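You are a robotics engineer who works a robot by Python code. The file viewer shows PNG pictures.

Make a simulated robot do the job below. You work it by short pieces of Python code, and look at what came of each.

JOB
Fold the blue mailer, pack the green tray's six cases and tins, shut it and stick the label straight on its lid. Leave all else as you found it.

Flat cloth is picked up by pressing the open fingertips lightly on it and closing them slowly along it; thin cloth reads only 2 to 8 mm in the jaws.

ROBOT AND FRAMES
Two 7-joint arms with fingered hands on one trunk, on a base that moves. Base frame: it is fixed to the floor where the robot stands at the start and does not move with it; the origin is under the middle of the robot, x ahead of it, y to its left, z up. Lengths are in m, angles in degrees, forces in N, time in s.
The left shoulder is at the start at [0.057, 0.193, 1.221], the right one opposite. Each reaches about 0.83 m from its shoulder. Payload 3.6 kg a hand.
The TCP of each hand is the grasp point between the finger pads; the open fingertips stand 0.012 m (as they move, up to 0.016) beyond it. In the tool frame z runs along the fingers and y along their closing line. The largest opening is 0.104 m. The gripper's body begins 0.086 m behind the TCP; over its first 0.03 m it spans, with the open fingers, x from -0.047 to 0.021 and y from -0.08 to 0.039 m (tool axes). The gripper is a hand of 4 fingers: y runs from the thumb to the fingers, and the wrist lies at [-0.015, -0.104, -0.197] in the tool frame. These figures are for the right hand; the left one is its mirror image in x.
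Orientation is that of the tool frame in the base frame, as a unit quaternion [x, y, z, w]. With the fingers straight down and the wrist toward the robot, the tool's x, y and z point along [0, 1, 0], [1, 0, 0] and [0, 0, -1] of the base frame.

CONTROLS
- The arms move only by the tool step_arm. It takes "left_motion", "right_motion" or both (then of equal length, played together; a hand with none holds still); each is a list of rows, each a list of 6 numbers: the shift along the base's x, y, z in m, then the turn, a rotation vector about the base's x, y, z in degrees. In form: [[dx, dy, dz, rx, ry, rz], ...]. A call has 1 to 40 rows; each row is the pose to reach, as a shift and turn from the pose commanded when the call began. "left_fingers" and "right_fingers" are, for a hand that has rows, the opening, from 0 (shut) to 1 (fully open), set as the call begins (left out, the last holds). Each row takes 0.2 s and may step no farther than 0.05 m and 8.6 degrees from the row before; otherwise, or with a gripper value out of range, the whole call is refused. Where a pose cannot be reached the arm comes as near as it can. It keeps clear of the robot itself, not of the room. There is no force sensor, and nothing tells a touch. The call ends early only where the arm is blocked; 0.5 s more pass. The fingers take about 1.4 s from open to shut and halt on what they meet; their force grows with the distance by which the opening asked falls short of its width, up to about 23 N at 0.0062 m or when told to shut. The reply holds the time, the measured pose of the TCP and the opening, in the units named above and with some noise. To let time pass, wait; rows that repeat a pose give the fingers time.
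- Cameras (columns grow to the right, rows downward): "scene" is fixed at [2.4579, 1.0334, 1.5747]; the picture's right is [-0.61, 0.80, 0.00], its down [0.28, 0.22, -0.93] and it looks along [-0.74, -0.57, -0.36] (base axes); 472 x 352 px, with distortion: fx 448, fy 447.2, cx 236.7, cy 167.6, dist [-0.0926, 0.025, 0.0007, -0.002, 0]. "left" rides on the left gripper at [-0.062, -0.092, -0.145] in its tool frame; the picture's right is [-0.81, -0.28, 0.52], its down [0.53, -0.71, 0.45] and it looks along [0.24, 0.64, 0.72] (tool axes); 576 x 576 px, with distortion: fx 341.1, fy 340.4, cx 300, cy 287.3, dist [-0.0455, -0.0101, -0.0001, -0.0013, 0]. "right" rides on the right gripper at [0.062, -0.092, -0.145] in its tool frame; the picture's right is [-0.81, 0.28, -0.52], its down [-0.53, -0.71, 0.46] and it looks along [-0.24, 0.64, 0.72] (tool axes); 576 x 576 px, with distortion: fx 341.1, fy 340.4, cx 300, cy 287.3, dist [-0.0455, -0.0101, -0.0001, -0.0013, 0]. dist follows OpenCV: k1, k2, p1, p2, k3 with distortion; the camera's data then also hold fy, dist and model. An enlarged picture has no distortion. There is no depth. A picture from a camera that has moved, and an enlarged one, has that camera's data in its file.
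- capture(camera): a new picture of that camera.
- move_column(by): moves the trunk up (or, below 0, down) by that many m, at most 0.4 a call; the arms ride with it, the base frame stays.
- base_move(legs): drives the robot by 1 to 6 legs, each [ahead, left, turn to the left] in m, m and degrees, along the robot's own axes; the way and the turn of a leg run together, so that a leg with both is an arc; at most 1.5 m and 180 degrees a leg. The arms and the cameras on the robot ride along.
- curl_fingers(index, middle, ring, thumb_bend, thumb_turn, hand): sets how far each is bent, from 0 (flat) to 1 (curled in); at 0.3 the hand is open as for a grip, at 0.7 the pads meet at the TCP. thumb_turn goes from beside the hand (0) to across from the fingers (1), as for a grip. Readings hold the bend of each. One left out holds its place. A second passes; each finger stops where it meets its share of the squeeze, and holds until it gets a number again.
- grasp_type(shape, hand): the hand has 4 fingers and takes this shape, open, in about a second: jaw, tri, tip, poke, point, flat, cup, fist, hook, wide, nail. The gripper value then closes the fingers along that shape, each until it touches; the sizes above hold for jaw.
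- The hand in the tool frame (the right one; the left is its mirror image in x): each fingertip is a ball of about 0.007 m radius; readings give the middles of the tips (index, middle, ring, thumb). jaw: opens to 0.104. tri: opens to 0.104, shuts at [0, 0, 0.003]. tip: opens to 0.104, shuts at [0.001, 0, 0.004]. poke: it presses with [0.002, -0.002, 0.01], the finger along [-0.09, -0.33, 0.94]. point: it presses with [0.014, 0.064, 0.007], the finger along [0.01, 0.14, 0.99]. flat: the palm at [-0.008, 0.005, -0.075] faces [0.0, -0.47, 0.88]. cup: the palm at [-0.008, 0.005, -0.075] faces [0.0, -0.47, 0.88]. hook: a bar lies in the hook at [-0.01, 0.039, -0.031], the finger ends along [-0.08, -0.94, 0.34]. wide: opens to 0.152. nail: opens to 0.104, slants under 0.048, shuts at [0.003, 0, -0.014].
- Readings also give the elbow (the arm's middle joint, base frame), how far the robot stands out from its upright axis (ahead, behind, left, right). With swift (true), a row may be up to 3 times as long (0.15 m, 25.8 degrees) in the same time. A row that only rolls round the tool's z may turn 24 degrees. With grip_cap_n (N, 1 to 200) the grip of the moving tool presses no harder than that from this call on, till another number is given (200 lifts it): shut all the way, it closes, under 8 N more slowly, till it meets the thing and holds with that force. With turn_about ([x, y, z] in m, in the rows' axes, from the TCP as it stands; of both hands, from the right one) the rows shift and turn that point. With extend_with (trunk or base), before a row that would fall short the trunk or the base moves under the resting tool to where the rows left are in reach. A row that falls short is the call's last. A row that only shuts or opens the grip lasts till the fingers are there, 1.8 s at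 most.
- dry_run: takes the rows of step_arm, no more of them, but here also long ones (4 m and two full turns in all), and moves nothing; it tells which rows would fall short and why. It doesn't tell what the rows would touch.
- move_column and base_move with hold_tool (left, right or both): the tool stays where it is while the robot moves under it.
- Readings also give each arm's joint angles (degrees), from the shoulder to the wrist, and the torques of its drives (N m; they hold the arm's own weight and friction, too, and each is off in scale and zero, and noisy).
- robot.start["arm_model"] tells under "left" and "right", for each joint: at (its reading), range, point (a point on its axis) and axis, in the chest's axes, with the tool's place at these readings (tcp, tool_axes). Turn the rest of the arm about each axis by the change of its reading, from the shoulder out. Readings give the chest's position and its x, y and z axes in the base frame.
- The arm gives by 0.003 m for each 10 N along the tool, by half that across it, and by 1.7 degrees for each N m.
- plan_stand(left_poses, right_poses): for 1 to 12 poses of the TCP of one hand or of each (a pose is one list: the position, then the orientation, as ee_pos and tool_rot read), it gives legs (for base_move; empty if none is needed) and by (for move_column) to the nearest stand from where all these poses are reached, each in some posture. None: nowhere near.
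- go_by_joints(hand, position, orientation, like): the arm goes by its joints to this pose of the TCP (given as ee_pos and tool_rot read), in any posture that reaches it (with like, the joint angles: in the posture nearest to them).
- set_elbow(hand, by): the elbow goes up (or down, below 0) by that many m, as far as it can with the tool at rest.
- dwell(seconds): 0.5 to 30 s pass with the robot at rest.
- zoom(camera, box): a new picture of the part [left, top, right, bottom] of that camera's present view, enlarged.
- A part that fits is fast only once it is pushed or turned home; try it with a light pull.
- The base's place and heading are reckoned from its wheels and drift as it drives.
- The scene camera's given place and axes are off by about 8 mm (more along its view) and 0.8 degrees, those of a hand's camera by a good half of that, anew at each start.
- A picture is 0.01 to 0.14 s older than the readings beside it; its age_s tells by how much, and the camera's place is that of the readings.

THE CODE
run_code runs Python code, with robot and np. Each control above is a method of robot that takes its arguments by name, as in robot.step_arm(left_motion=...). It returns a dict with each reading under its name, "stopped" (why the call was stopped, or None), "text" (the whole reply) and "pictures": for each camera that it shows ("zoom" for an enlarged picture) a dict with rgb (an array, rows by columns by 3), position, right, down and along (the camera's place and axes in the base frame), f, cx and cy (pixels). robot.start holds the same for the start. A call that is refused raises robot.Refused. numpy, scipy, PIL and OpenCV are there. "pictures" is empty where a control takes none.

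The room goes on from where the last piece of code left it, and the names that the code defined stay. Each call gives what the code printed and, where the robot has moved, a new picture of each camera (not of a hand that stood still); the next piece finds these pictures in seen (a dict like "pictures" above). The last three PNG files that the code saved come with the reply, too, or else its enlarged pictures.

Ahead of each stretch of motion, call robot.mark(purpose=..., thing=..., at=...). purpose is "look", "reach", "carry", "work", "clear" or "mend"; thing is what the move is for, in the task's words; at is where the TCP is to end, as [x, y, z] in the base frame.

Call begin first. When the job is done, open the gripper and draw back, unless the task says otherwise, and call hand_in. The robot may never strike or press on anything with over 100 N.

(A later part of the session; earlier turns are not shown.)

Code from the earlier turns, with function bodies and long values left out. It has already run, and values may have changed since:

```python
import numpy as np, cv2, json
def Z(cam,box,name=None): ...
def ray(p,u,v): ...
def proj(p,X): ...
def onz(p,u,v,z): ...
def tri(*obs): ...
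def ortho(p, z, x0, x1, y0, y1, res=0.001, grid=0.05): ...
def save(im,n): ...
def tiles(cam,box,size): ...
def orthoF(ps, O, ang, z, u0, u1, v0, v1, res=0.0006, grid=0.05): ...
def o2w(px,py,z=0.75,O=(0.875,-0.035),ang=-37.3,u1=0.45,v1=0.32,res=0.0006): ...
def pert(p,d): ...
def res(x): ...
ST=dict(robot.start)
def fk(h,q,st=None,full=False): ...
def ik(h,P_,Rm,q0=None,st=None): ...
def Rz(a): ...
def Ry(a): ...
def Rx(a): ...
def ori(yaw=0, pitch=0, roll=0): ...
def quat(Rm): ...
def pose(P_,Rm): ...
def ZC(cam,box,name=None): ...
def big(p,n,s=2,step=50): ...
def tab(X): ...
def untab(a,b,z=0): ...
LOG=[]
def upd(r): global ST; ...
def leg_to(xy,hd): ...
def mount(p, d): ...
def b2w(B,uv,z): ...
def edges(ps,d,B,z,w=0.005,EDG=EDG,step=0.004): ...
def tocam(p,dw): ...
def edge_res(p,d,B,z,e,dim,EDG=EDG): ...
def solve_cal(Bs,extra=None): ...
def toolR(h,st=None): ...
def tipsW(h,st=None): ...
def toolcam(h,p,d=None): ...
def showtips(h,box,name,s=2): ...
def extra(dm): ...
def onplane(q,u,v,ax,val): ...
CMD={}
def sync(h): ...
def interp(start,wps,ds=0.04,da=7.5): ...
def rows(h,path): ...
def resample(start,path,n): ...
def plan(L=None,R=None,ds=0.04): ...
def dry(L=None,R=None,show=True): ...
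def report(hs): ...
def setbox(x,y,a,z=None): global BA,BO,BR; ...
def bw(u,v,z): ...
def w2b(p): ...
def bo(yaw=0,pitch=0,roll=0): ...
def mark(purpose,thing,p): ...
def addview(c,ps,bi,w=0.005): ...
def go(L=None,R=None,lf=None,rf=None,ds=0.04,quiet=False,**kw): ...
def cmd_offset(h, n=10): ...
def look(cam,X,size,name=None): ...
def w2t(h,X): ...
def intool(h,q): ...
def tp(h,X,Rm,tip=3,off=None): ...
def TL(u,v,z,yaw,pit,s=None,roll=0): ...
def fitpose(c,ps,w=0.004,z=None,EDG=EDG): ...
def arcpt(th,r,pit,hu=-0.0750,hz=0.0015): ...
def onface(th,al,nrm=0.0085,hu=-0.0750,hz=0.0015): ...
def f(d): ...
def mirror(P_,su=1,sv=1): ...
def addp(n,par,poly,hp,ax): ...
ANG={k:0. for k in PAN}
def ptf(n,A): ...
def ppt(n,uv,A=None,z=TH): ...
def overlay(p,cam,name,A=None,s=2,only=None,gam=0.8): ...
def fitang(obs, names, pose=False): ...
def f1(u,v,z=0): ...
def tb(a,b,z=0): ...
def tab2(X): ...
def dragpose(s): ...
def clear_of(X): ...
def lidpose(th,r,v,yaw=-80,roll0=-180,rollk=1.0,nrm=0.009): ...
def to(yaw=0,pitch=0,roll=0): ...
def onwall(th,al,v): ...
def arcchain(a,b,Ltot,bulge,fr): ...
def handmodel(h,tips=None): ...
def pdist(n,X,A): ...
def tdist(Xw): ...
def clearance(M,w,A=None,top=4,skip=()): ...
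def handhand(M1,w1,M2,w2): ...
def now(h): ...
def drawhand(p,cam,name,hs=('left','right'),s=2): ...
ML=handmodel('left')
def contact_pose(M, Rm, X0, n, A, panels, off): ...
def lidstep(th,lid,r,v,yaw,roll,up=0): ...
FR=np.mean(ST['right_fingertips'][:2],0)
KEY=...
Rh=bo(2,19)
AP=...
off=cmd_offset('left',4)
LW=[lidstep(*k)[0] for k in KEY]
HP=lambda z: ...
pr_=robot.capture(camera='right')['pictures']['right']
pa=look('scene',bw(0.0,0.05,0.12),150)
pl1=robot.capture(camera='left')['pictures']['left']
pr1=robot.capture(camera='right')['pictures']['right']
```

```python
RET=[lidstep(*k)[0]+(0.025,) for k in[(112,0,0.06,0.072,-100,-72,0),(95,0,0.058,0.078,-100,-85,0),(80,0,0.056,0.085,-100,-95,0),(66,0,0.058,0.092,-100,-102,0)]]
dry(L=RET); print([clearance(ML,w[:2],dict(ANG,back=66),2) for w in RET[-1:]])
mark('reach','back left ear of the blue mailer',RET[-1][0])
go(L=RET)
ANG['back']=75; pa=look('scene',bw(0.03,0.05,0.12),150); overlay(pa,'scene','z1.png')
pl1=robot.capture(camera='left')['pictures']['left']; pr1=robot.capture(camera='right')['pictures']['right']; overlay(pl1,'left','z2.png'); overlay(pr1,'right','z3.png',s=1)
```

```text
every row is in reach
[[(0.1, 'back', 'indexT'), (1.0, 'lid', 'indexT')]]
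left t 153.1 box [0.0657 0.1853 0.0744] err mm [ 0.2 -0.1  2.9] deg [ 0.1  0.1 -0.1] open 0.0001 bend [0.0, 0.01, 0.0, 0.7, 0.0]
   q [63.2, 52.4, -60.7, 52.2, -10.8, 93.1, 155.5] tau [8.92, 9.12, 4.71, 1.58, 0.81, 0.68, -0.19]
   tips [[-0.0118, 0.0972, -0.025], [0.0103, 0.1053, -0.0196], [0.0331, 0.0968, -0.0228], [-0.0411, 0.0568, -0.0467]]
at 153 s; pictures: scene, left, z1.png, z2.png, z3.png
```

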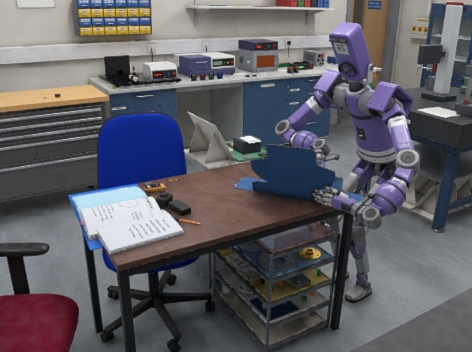

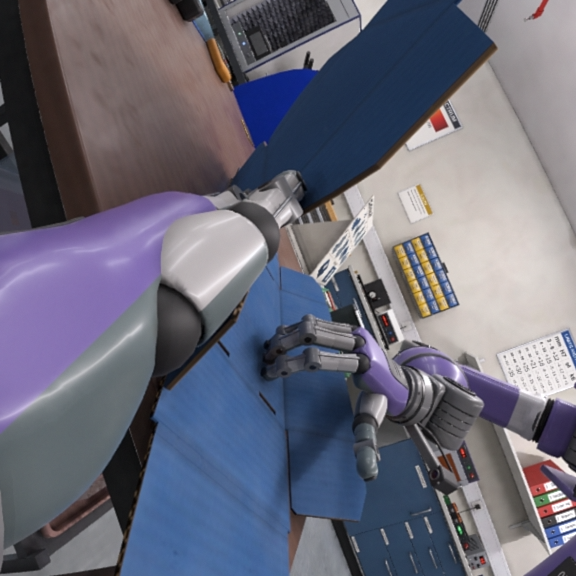

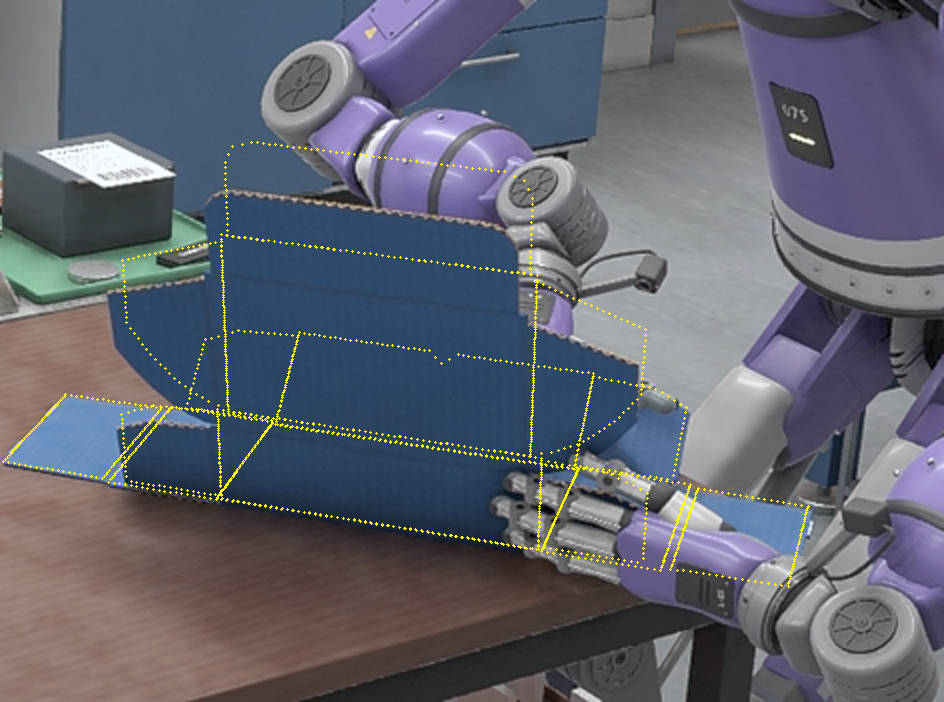

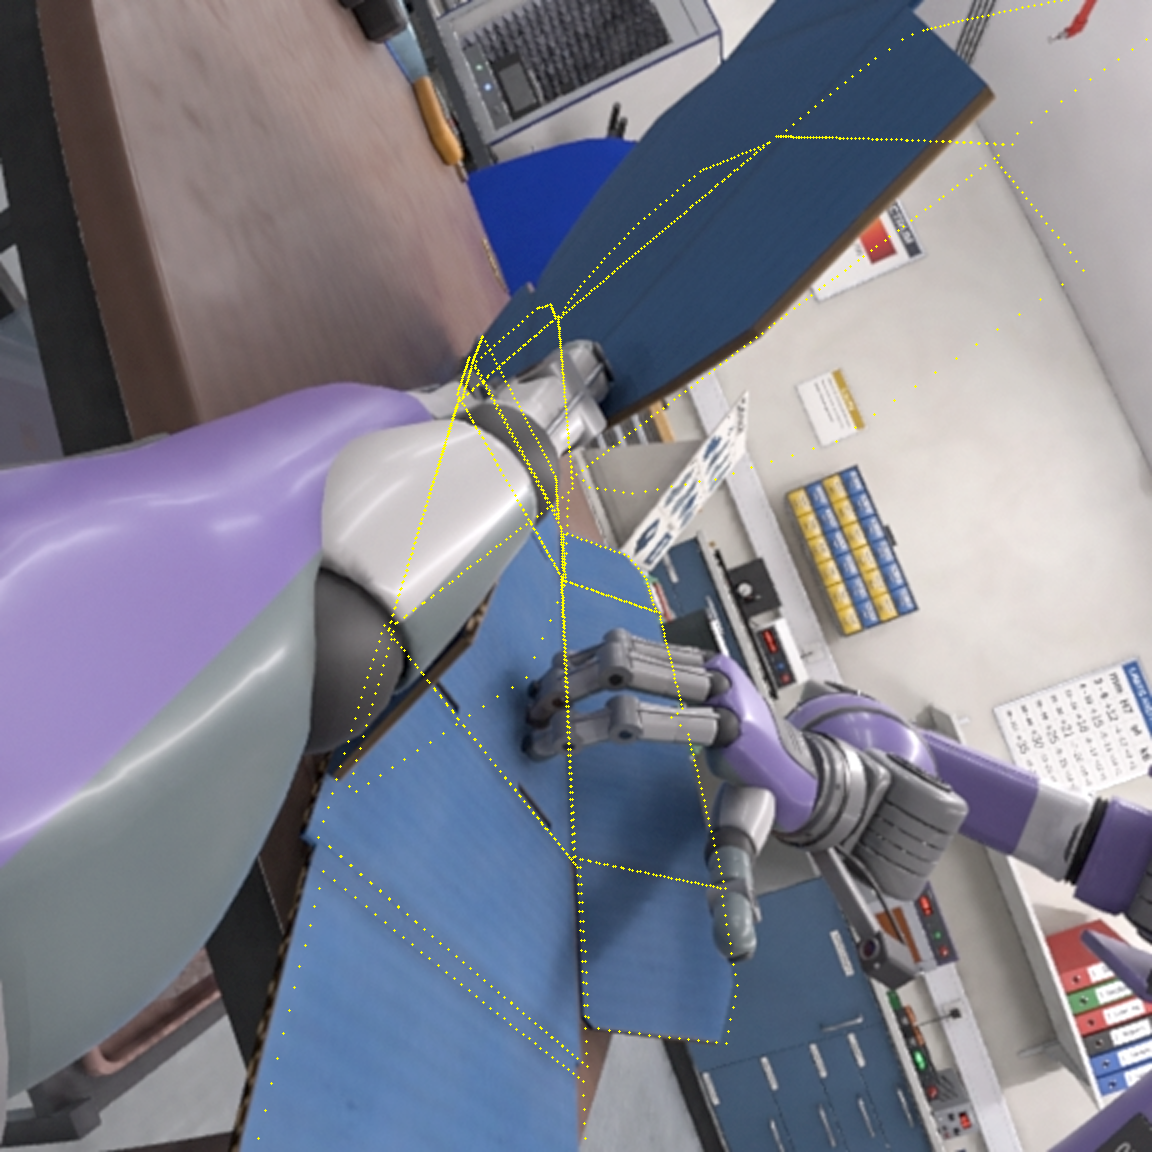

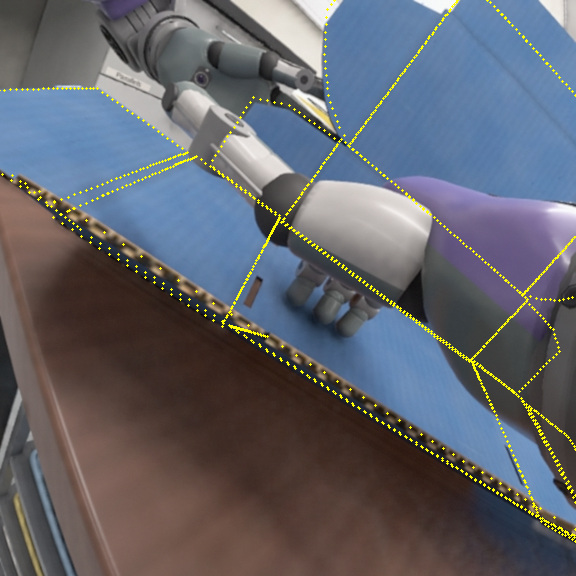

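```python
ANG['back']=63; ANG['lid']=-4
fitang([(pl1,'left','dfL',(0.275,0.1794),(496,49)),(pl1,'left','dfL',(0.222,0.1794),(382,168)),(pl1,'left','ebL',(0.140,0.1878),(237,323)),(pr1,'right','ebL',(0.140,0.1878),(259,100)),(pr1,'right','lid',(0.157,0.1075),(346,143))],['back','lid'])
print(clearance(handmodel('left'),now('left'),ANG,4))
ML=handmodel('left'); MR=handmodel('right')
for pit in(30,38,45):
  for u in(-0.05,-0.058):
    Rh2=bo(2,pit); h2=(bw(u,0.075,0.010)-Rh2@FR,Rh2)
    o=[]
    for th in(150,158):
        for lid in range(0,-50,-2):
            c=clearance(MR,h2,dict(ANG,back=th,lid=lid),1,skip=('base','owL','efL','front','stL','iwL','owR','efR'))
            cc=[x for x in clearance(MR,h2,dict(ANG,back=th,lid=lid),9) if x[1] in('lid','tuck','dfL','dfR')][0]
            X=w2b(MR[1]@h2[1].T+h2[0]); R_,t=ptf('lid',dict(ANG,back=th,lid=lid)); Y=(X-t)@R_
            inside=(Y[:,0]<0.383)&(np.abs(Y[:,1])<0.11)
            if cc[0]>0 and (Y[inside,2]>0).all(): break
        o.append((th,lid,cc))
    print(pit,u,[x for x in clearance(MR,h2,ANG,5) if x[1] in('front','efL')],o,dry(R=[h2],show=False)[:60])
```

```text
{'back': np.float64(63.3), 'lid': np.float64(2.3)} [] res [ 3.  -1.2 -4.2  2.2  3.7 -0.6 -5.3  2.2 -2.1  5.7]
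[(-0.0, 'lid', 'indexT'), (0.1, 'back', 'indexT'), (1.1, 'dfL', 'thumbT'), (9.8, 'ebL', 'indexT')]
30 -0.05 [(-8.0, 'front', 'thumb0'), (2.5, 'efL', 'thumb2')] [(150, -4, (0.3, 'lid', 'middle2')), (158, -22, (0.9, 'lid', 'middle3'))] every row is in reach
30 -0.058 [(-8.1, 'front', 'thumb1'), (-1.9, 'efL', 'thumb3')] [(150, -2, (2.1, 'lid', 'middle2')), (158, -18, (1.8, 'lid', 'middle3'))] every row is in reach
38 -0.05 [(-12.7, 'front', 'thumb2'), (-8.4, 'efL', 'thumb3')] [(150, 0, (1.4, 'lid', 'middle2')), (158, -18, (2.1, 'lid', 'middle3'))] every row is in reach
38 -0.058 [(-13.0, 'efL', 'thumb3'), (-11.0, 'front', 'thumb2')] [(150, 0, (5.4, 'lid', 'middle2')), (158, -14, (2.2, 'lid', 'middle3'))] every row is in reach
45 -0.05 [(-10.5, 'efL', 'thumb3'), (-8.8, 'front', 'thumb3')] [(150, 0, (6.4, 'lid', 'middle3')), (158, -12, (0.1, 'lid', 'middle3'))] every row is in reach
45 -0.058 [(-10.2, 'front', 'palm'), (-8.5, 'efL', 'thumb5')] [(150, 0, (10.4, 'lid', 'middle3')), (158, -10, (1.8, 'lid', 'middle3'))] every row is in reach
at 153 s; pictures: scene
```

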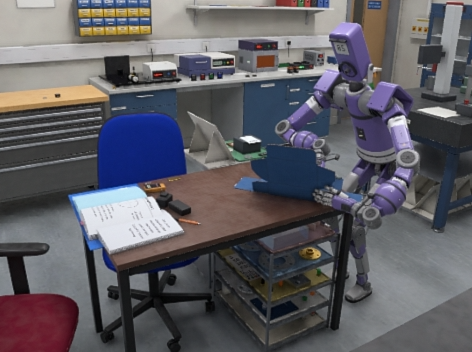

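```python
Rh2=bo(2,28); H2=lambda z:(bw(-0.056,0.072,z)-Rh2@FR,Rh2)
KEY2=[(75,0,0.06,0.082,-100,-97,0),(90,0,0.06,0.075,-100,-88,0),(105,0,0.06,0.07,-100,-78,0),(120,0,0.062,0.07,-99,-66,-2),(132,0,0.064,0.07,-97,-55,-5),(143,0,0.066,0.07,-95,-45,-8),(152,-8,0.068,0.07,-94,-38,-10),(161,-22,0.068,0.07,-93,-31,-11)]
q=ST['left_joint angles']; LW2=[]
for k in KEY2:
    w,A=lidstep(*k); q,e,an=ik('left',*w,q); LW2.append(w)
    print(k[0],np.round(q),round(e,1),clearance(ML,w,A,6),handhand(ML,w,MR,H2(0.01)))
t=dry(L=LW2,R=[HP(0.015),H2(0.015),H2(0.001)])
if t.startswith('every'):
    mark('mend','base of the blue mailer',H2(0.001)[0])
    go(R=[HP(0.014),H2(0.015),H2(0.001)+(0.005,)])
    pl1=robot.capture(camera='left')['pictures']['left']; overlay(pl1,'left','z2.png',s=1)
```

```text
75 [ 62.  55. -60.  60. -12.  87. 152.] 0.0 [(0.1, 'back', 'indexT'), (0.1, 'lid', 'indexT'), (3.8, 'dfL', 'thumbT'), (15.8, 'ebL', 'index7'), (22.7, 'table', 'palm'), (30.9, 'base', 'ringT')] (130, 'ringT', 'middle6')
90 [ 60.  58. -59.  69. -14.  80. 145.] 0.0 [(0.1, 'back', 'middleT'), (2.0, 'lid', 'indexT'), (9.1, 'dfL', 'thumb6'), (19.1, 'ebL', 'middle5'), (25.7, 'table', 'palm'), (29.4, 'base', 'ringT')] (116, 'middleT', 'middle5')
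105 [ 58.  61. -58.  76. -17.  73. 138.] 0.0 [(0.1, 'back', 'ringT'), (4.8, 'lid', 'indexT'), (14.0, 'dfL', 'thumb6'), (19.9, 'ebL', 'thumb3'), (28.9, 'base', 'ringT'), (29.1, 'table', 'palm')] (101, 'middleT', 'middle5')
120 [ 55.  66. -57.  86. -21.  62. 130.] 0.0 [(0.1, 'back', 'ringT'), (7.0, 'lid', 'indexT'), (16.7, 'dfL', 'thumb6'), (21.4, 'ebL', 'thumb1'), (29.3, 'base', 'ringT'), (32.3, 'table', 'ringT')] (85, 'indexT', 'middle4')
132 [ 52.  70. -56.  96. -25.  50. 126.] 0.0 [(0.1, 'back', 'ringT'), (7.5, 'lid', 'indexT'), (17.3, 'dfL', 'thumb6'), (21.3, 'ebL', 'palm'), (27.9, 'base', 'ringT'), (30.9, 'table', 'ringT')] (67, 'indexT', 'middle4')
143 [ 51.  74. -57. 104. -30.  39. 123.] 0.0 [(0.1, 'back', 'ringT'), (8.1, 'lid', 'indexT'), (19.1, 'dfL', 'thumb6'), (22.6, 'ebL', 'ring6'), (24.7, 'base', 'ringT'), (27.7, 'table', 'ringT')] (51, 'indexT', 'middle5')
152 [ 51.  76. -58. 109. -36.  31. 123.] 0.0 [(0.1, 'back', 'ringT'), (8.2, 'lid', 'indexT'), (17.3, 'dfL', 'thumb6'), (20.8, 'base', 'ringT'), (22.9, 'ebL', 'ring6'), (23.8, 'table', 'ringT')] (39, 'indexT', 'middle5')
161 [ 51.  77. -60. 112. -42.  25. 122.] 0.0 [(0.1, 'back', 'ringT'), (6.4, 'lid', 'indexT'), (9.4, 'dfL', 'thumbT'), (14.8, 'base', 'ringT'), (17.8, 'table', 'ringT'), (23.0, 'ebL', 'ring6')] (29, 'indexT', 'middle5')
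every row is in reach
right t 154.9 box [-0.0792  0.0756 -0.0012] err mm [0.3 2.  5.6] deg [-0.1 -0.9  0.1] open 0.0912 bend [0.57, 0.57, 0.57, 0.39, 0.07]
   q [65.3, 34.9, -91.5, 124.6, -27.4, -53.5, 71.9] tau [5.66, 2.55, 1.87, 1.09, 0.53, -0.38, 0.06]
   tips [[0.0075, 0.0263, 0.0017], [-0.0107, 0.0259, 0.0015], [-0.0276, 0.0242, 0.0002], [0.0926, 0.0132, -0.0608]]
at 155 s; pictures: scene, right, left, z2.png
```

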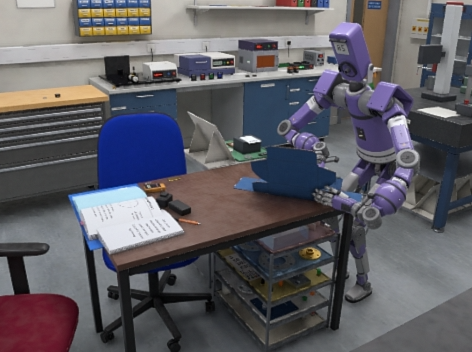

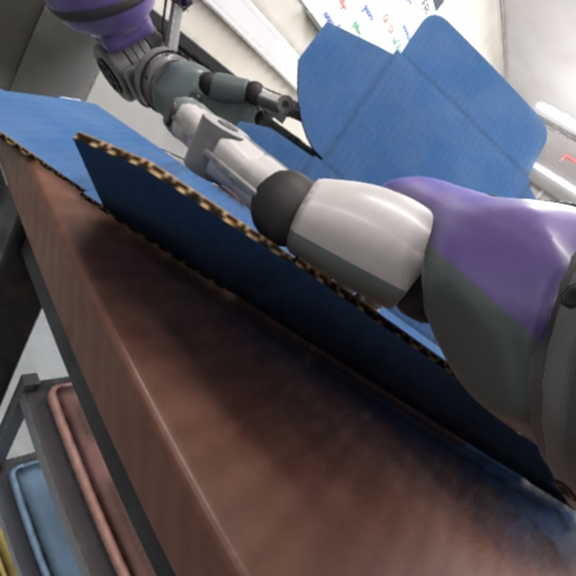

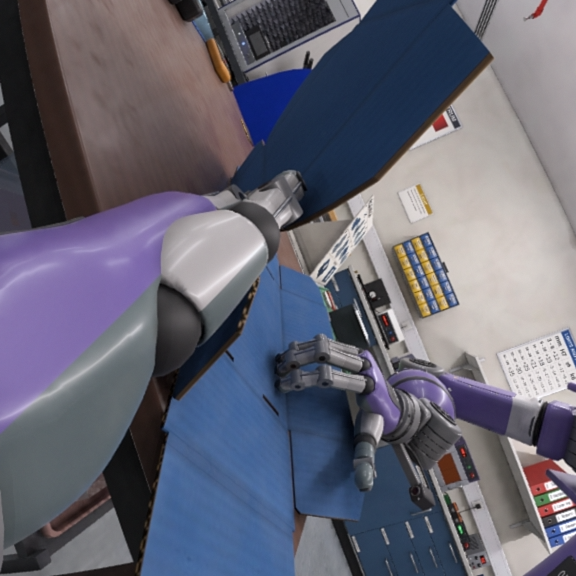

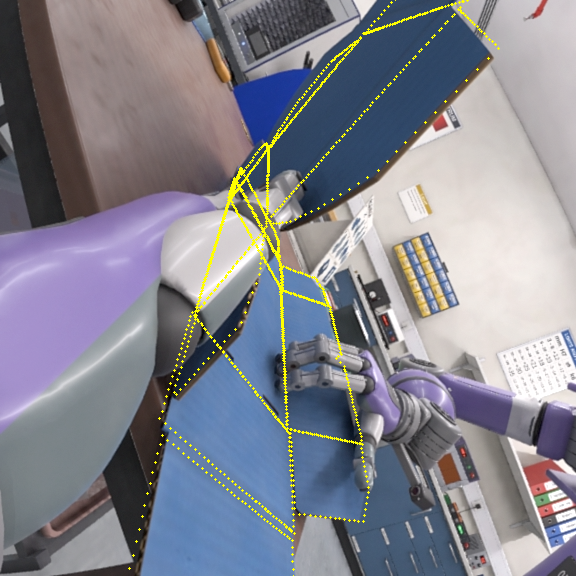

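```python
setbox(*bw(-0.002,0,0)[:2],BA)
LW2=[lidstep(*k)[0] for k in KEY2]
mark('work','back wall of the blue mailer',LW2[-1][0])
go(L=[w+(0.025,) for w in LW2]); report(['right'])
ANG.update(back=155,lid=-15); pa=look('scene',bw(0.0,0.05,0.06),130); overlay(pa,'scene','z1.png')
pl1=robot.capture(camera='left')['pictures']['left']; overlay(pl1,'left','z2.png')
```

```text
left t 158.0 box [-0.0158  0.1622  0.0067] err mm [ 7.6 -2.   6.1] deg [-1.2 -0.1  1.7] open 0.0 bend [0.0, 0.0, 0.0, 0.7, 0.0]
   q [51.4, 78.1, -61.0, 113.0, -37.2, 23.1, 119.0] tau [0.81, 6.11, 1.14, 5.02, -0.78, 2.04, -0.38]
   tips [[-0.0111, 0.0998, -0.0284], [0.0118, 0.1088, -0.0229], [0.0335, 0.098, -0.0252], [-0.0402, 0.0565, -0.0477]]
right t 158.0 box [-0.0767  0.0757 -0.0017] err mm [0.7 2.  5.1] deg [-0.  -1.1 -0. ] open 0.0941 bend [0.57, 0.57, 0.57, 0.36, 0.06]
   q [65.2, 34.9, -91.4, 124.6, -27.6, -53.4, 72.0] tau [5.94, 2.47, 1.67, 2.0, 0.62, -0.22, 0.01]
   tips [[0.0075, 0.0263, 0.0017], [-0.0107, 0.0259, 0.0015], [-0.0276, 0.0242, 0.0002], [0.0946, 0.0109, -0.0622]]
at 158 s; pictures: scene, right, left, z1.png, z2.png
```

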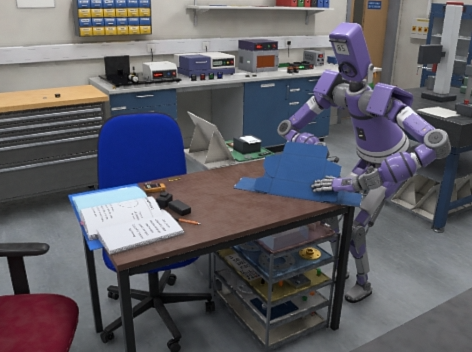

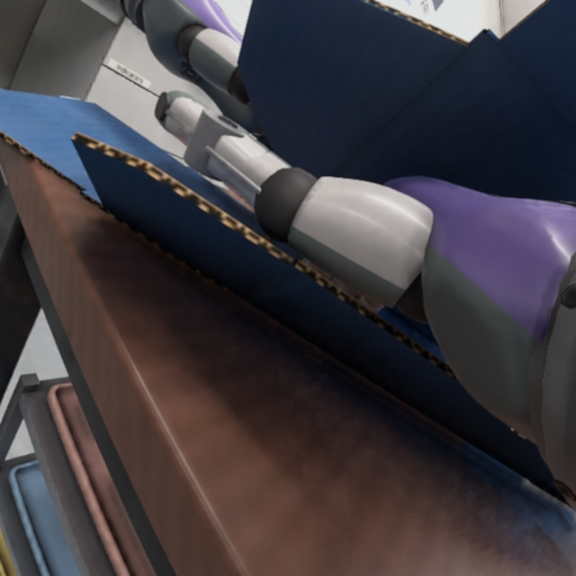

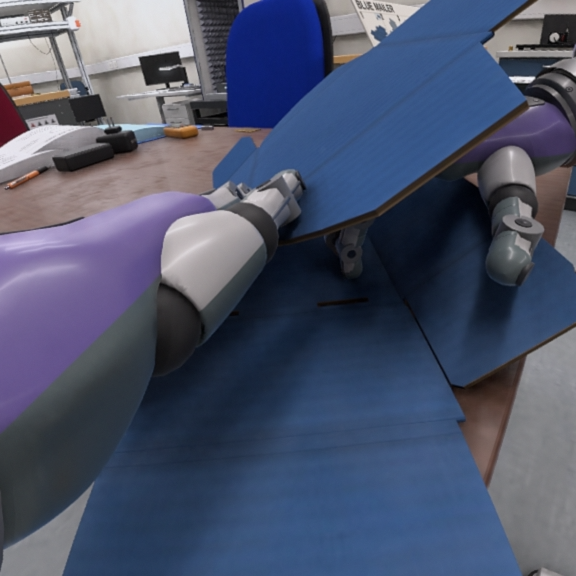

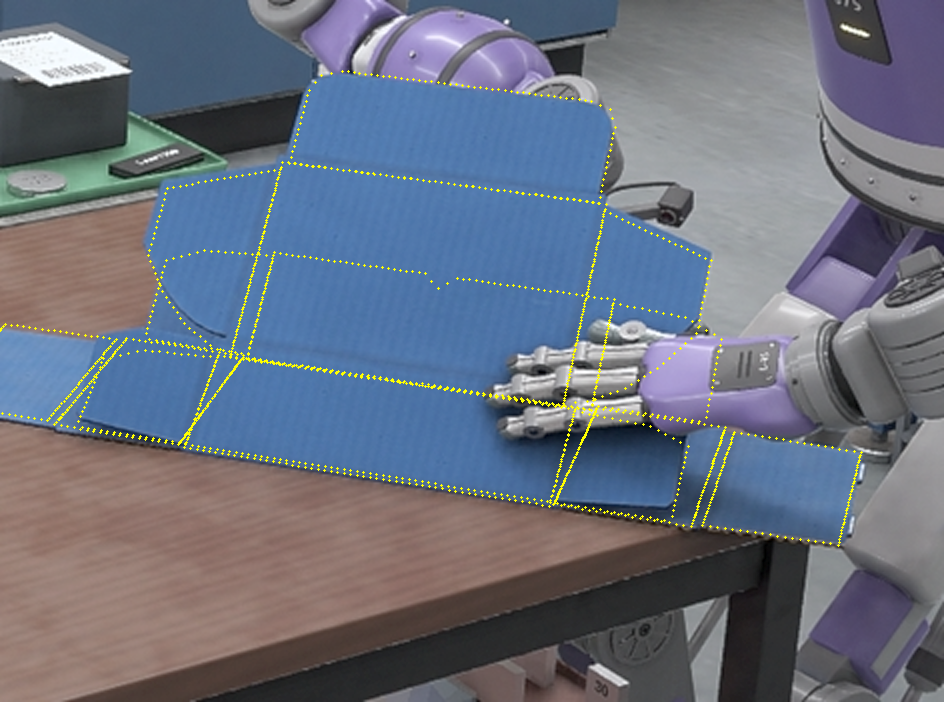

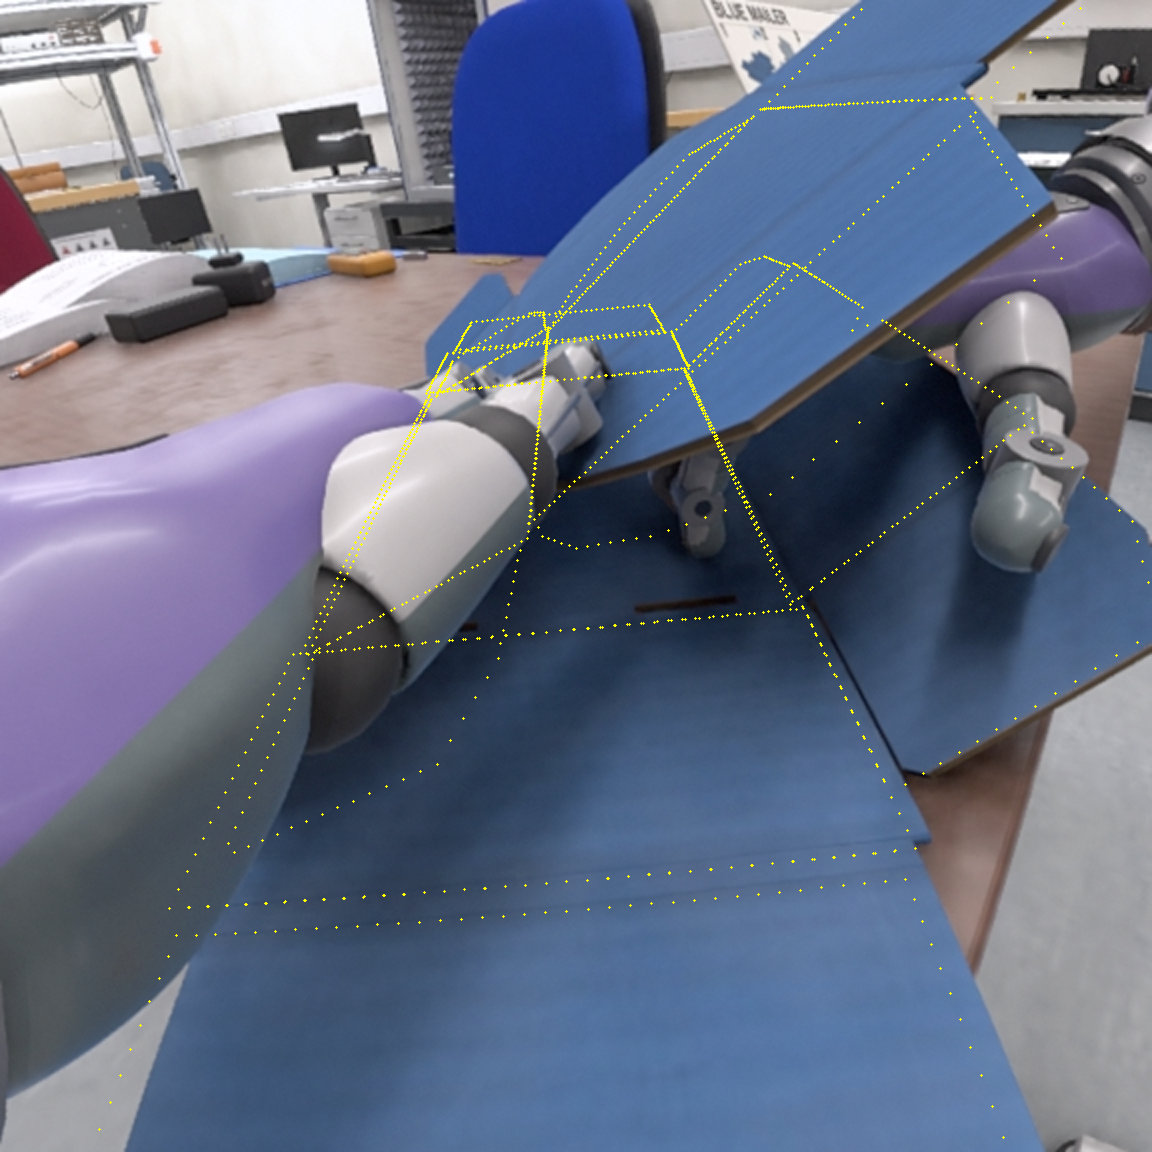

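```python
fitang([(pl1,'left','dfL',(0.275,0.1794),(527,106)),(pl1,'left','dfL',(0.222,0.1794),(378,214)),(pl1,'left','lid',(0.3065,0.1075),(493,36)),(pl1,'left','ebR',(0.140,-0.1878),(248,138)),(pa,'scene','ebR',(0.140,-0.1878),(49,169))],['back','lid','dfL'])
ANG['dfL']=0
RET=[lidstep(*k)[0]+(0.03,) for k in[(140,0,0.064,0.07,-95,-47,-7),(122,0,0.06,0.072,-99,-64,-2),(102,0,0.055,0.076,-100,-80,0),(84,0,0.05,0.08,-100,-92,0),(64,0,0.05,0.085,-100,-100,0)]]
print(clearance(ML,RET[-1][:2],dict(ANG,back=64,lid=0),5)); t=dry(L=RET)
if t.startswith('every'):
    mark('clear','back wall of the blue mailer',RET[-1][0]); go(L=RET)
ANG.update(back=72,lid=0); pa=look('scene',bw(0.03,0.05,0.12),150); overlay(pa,'scene','z1.png')
pl1=robot.capture(camera='left')['pictures']['left']; pr1=robot.capture(camera='right')['pictures']['right']; overlay(pl1,'left','z2.png'); overlay(pr1,'right','z3.png')
```

```text
{'back': np.float64(140.0), 'lid': np.float64(6.1), 'dfL': np.float64(2.1)} [] res [ -1.    1.8 -10.3   5.6  -0.4  -1.1   7.8   7.4   0.8   1.7]
[(0.1, 'dfL', 'thumbT'), (0.9, 'back', 'indexT'), (5.6, 'lid', 'indexT'), (7.2, 'table', 'ring4'), (13.9, 'ebL', 'index7')]
every row is in reach
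left t 161.1 box [0.0617 0.178  0.0609] err mm [ 1.1 -0.5 -0.9] deg [ 0.2 -0.1 -0.1] open 0.0 bend [0.0, 0.0, 0.0, 0.7, 0.0]
   q [63.8, 51.6, -62.7, 52.0, -10.8, 91.8, 152.6] tau [8.7, 9.31, 4.91, 1.32, 0.69, 0.61, -0.15]
   tips [[-0.0116, 0.0962, -0.0252], [0.0111, 0.1057, -0.0192], [0.0328, 0.0971, -0.0241], [-0.0405, 0.0558, -0.0467]]
at 161 s; pictures: scene, left, z1.png, z2.png, z3.png
```

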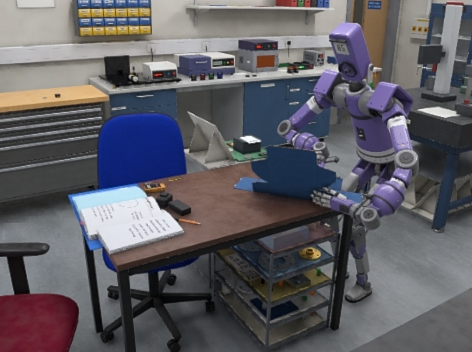

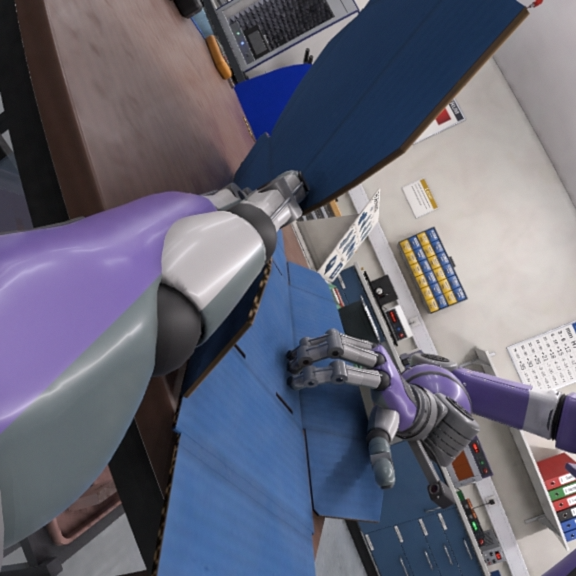

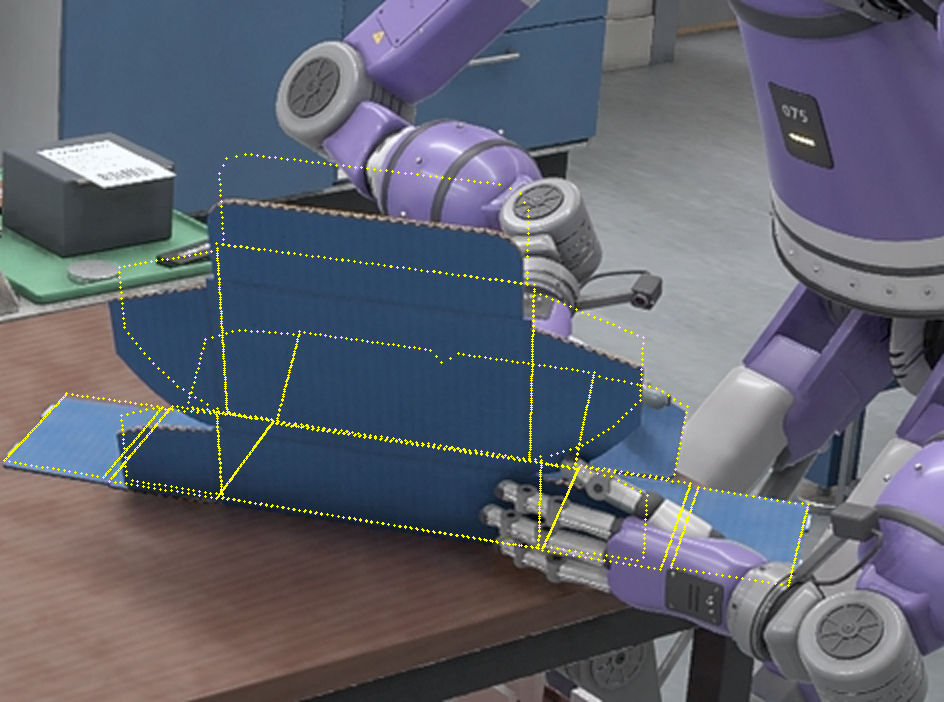

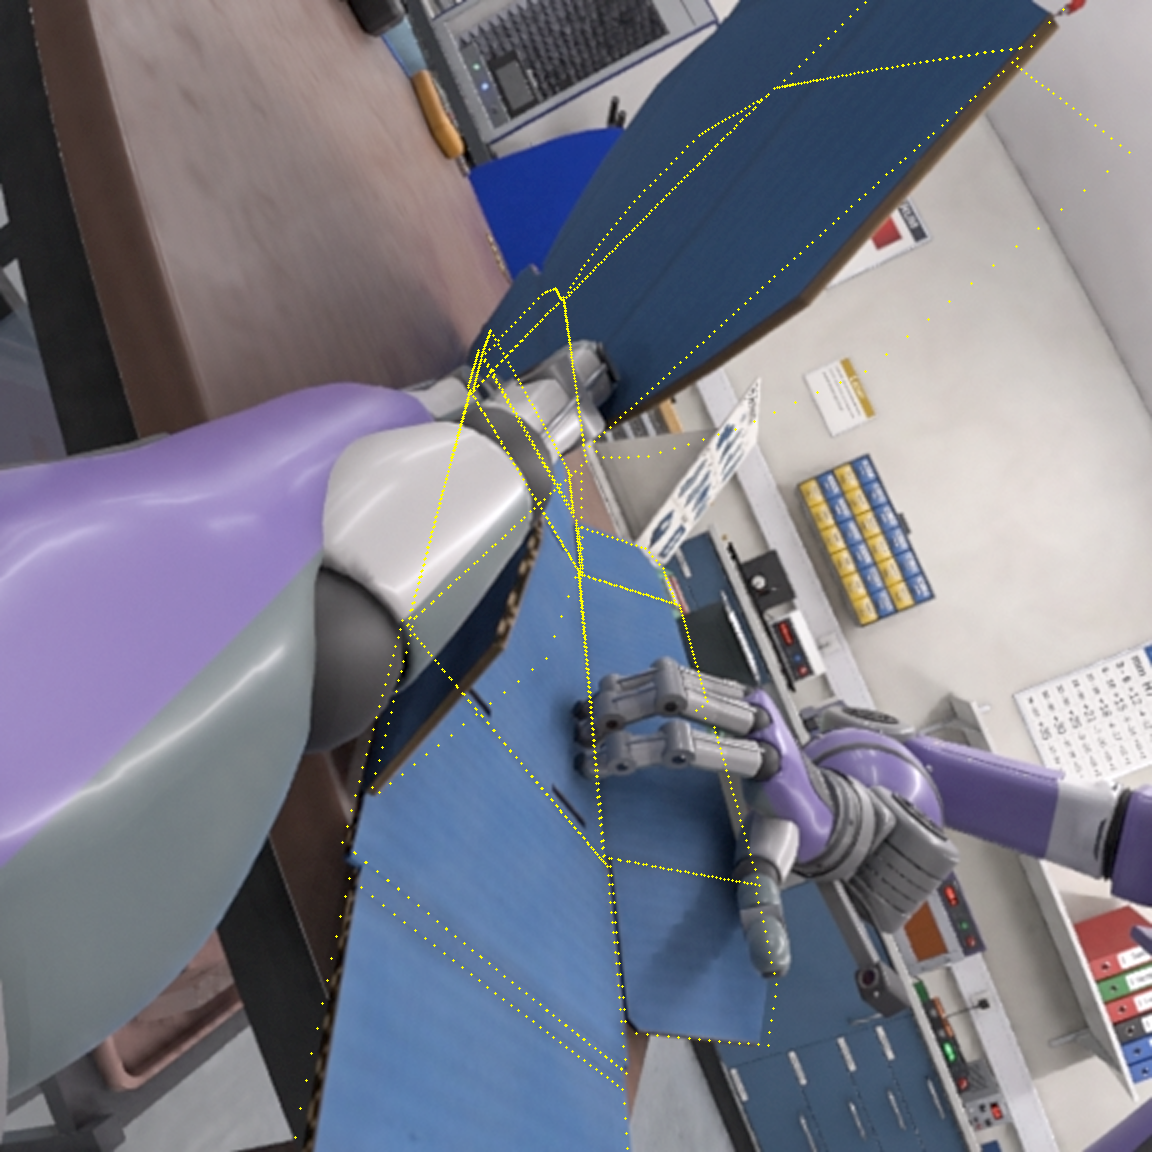

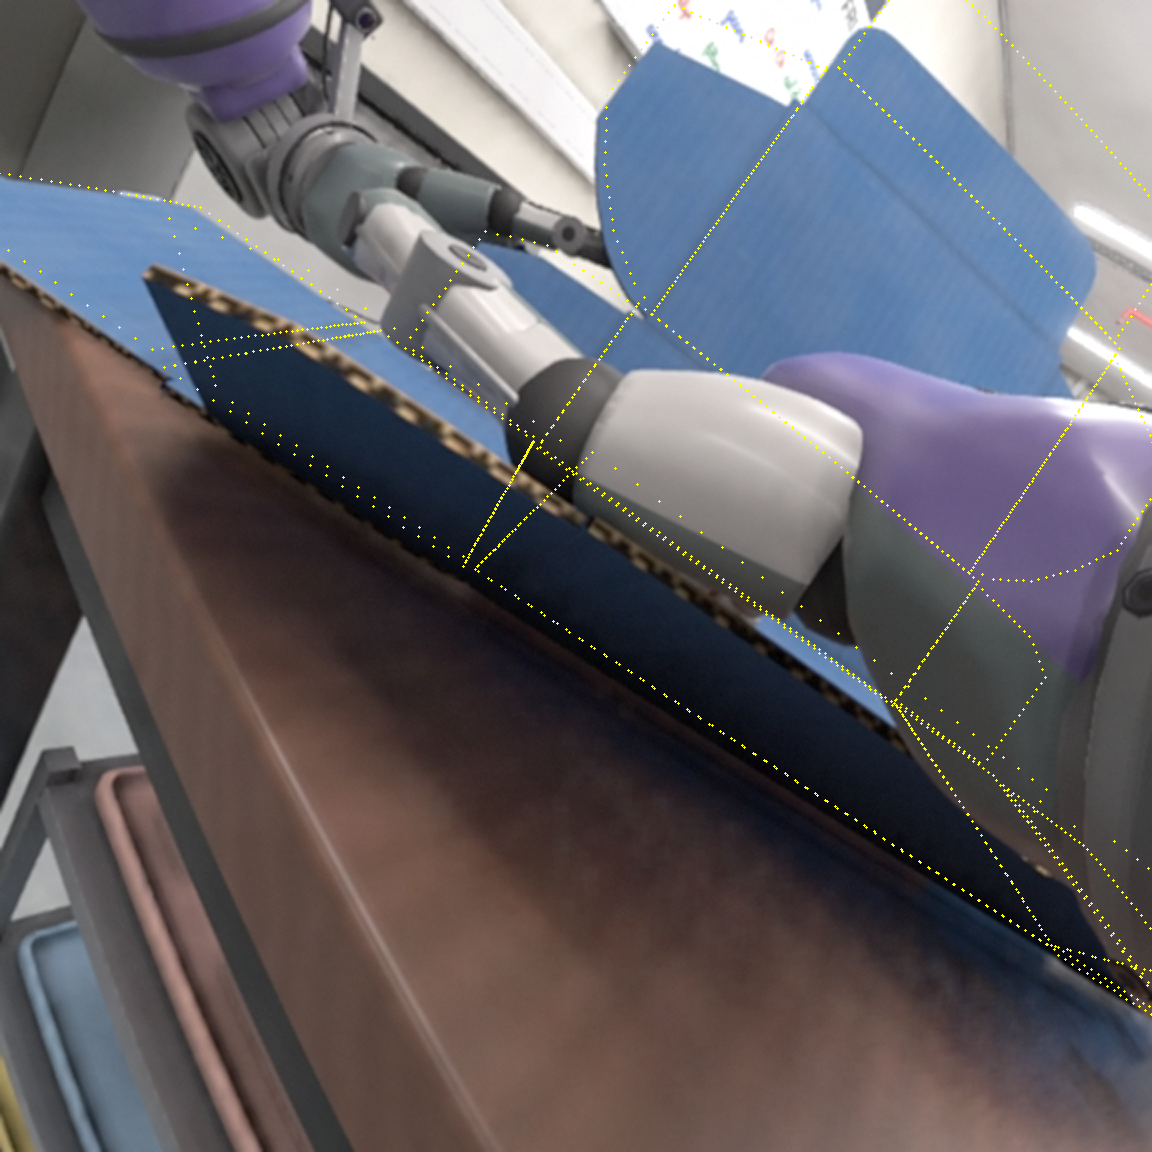

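```python
ANG.update(back=60,lid=0)
fitang([(pl1,'left','dfL',(0.275,0.1794),(527,11)),(pl1,'left','dfL',(0.222,0.1794),(403,150)),(pl1,'left','ebL',(0.140,0.1878),(251,325)),(pl1,'left','ebL',(0.083,0.1878),(186,397)),(pr1,'right','dfL',(0.275,0.1794),(328,19)),(pr1,'right','lid',(0.3065,0.1075),(399,50)),(pa,'scene','ebR',(0.140,-0.1878),(59,216.5)),(pa,'scene','dfR',(0.275,-0.1794),(54,150)),(pl1,'left','base',(-0.0406,0.112),(284,403)),(pl1,'left','base',(0.0406,0.112),(240,351)),(pl1,'left','owL',(0.078,0.2005),(175,430))],['back','lid','ebL'],True)
print(clearance(handmodel('left'),now('left'),ANG,5))
Z('left',[230,130,340,240],'z1.png'); look('scene',tipsW('left')[1],50,'z2.png'); Z('right',[240,70,340,170],'z3.png')
for L_ in LOG[-7:]: print(L_['time'],L_['left_joint torques'],L_['left_joint angles'])
```

```text
{'back': np.float64(62.7), 'lid': np.float64(1.3), 'ebL': np.float64(-2.5)} [-1.9  0.5  0.7] res [ 0.9 -0.7 -3.4  3.6  0.5 -2.5 -0.1  2.6 -2.3  1.1 -1.9 -2.   0.1 -3.9  0.2 -2.5  1.7  3.  -5.  -5.8  1.4 -1.2]
[(2.5, 'dfL', 'thumbT'), (3.2, 'back', 'indexT'), (6.3, 'table', 'ring4'), (6.5, 'lid', 'indexT'), (17.2, 'ebL', 'index7')]
145.7 [7.7, 7.06, 2.71, 2.1, 0.41, 0.77, -0.14] [51.4, 28.0, -43.8, 27.5, 14.5, 71.9, 123.5]
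149.4 [7.19, 9.01, 4.33, 2.11, 0.15, 1.09, -0.14] [61.0, 57.4, -59.2, 67.4, -14.5, 80.1, 145.6]
151.2 [5.38, 8.92, 4.55, 2.77, 0.29, 1.27, -0.16] [52.7, 65.6, -55.5, 86.9, -21.9, 59.9, 121.8]
153.1 [8.92, 9.12, 4.71, 1.58, 0.81, 0.68, -0.19] [63.2, 52.4, -60.7, 52.2, -10.8, 93.1, 155.5]
154.9 [8.72, 9.08, 4.76, 1.36, 0.76, 0.8, -0.18] [63.3, 52.4, -60.7, 52.1, -10.8, 93.2, 155.4]
158.0 [0.81, 6.11, 1.14, 5.02, -0.78, 2.04, -0.38] [51.4, 78.1, -61.0, 113.0, -37.2, 23.1, 119.0]
161.1 [8.7, 9.31, 4.91, 1.32, 0.69, 0.61, -0.15] [63.8, 51.6, -62.7, 52.0, -10.8, 91.8, 152.6]
at 161 s; pictures: z1.png, z2.png, z3.png
```

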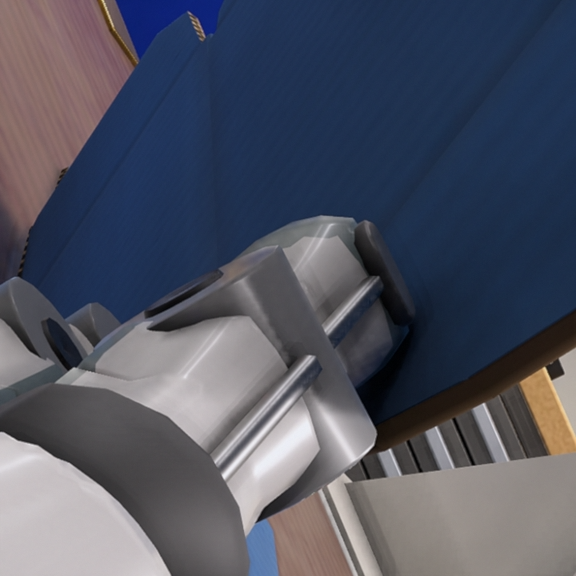

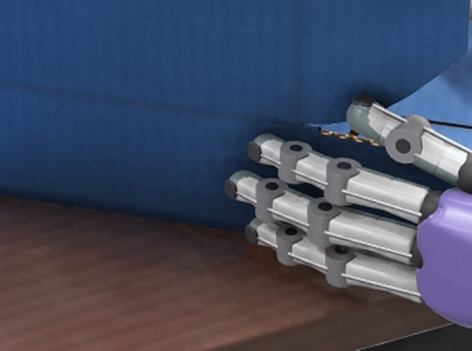

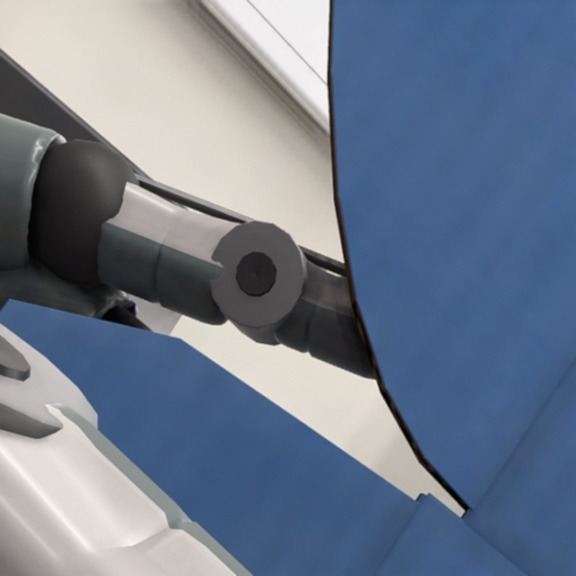

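```python
ANG['ebL']=0
W_=[lidstep(*k)[0]+(0.03,) for k in[(84,0,0.055,0.08,-100,-92,0),(104,0,0.06,0.072,-100,-79,0),(126,0,0.062,0.07,-99,-62,-2)]]
mark('work','back wall of the blue mailer',W_[-1][0]); go(L=W_)
for i in range(4):
    upd(robot.dwell(seconds=5)); print(ST['time'],ST['left_joint torques'],np.round(w2b(ST['left_ee_pos']),4),ST['left_fingertips'][1:3])
ANG.update(back=122,lid=5); pl1=robot.capture(camera='left')['pictures']['left']; overlay(pl1,'left','z2.png',s=1)
RET=[lidstep(*k)[0]+(0.03,) for k in[(104,0,0.056,0.076,-100,-80,0),(84,0,0.052,0.08,-100,-92,0),(66,0,0.05,0.085,-100,-100,0)]]
mark('clear','back wall of the blue mailer',RET[-1][0]); go(L=RET)
ANG.update(back=64,lid=0); pa=look('scene',bw(0.03,0.05,0.12),150); overlay(pa,'scene','z1.png')
```

```text
left t 163.0 box [0.0003 0.1636 0.04  ] err mm [1.3 0.2 1. ] deg [0.  0.1 0.3] open 0.0962 bend [0.01, 0.0, 0.0, 0.7, 0.0]
   q [53.9, 67.8, -57.8, 89.8, -20.0, 57.4, 126.0] tau [6.11, 9.51, 5.39, 2.85, 0.48, 0.86, -0.17]
   tips [[-0.0118, 0.0964, -0.0237], [0.0106, 0.1077, -0.0199], [0.0323, 0.0982, -0.0249], [-0.0416, 0.0568, -0.0462]]
168.0 [6.04, 9.74, 5.26, 2.17, 0.41, 0.66, -0.08] [0.0001 0.1636 0.0402] [[0.0115, 0.1054, -0.0207], [0.0332, 0.1007, -0.0259]]
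173.0 [6.39, 9.34, 5.48, 2.3, 0.48, 0.65, -0.06] [0.0001 0.1637 0.0401] [[0.0108, 0.1039, -0.017], [0.0332, 0.1007, -0.0259]]
178.2 [5.71, 10.38, 5.08, 2.42, 0.42, 0.55, -0.1] [0.0002 0.1637 0.0403] [[0.0108, 0.1063, -0.0194], [0.0332, 0.1007, -0.0259]]
183.2 [6.4, 9.61, 5.37, 1.97, 0.47, 0.53, -0.05] [0.0002 0.1638 0.0402] [[0.0105, 0.1055, -0.0201], [0.0332, 0.1007, -0.0259]]
left t 185.0 box [0.0576 0.179  0.0626] err mm [-0.2  0.5 -1. ] deg [ 0.2  0.2 -0.1] open 0.0001 bend [0.0, 0.0, 0.0, 0.7, 0.0]
   q [61.9, 53.6, -62.0, 56.2, -10.1, 89.2, 152.3] tau [8.94, 9.1, 4.59, 0.99, 0.64, 0.63, -0.1]
   tips [[-0.0119, 0.0975, -0.0248], [0.0107, 0.1067, -0.0193], [0.0332, 0.1007, -0.0259], [-0.0416, 0.0568, -0.0462]]
at 185 s; pictures: scene, right, left, z2.png, z1.png
```

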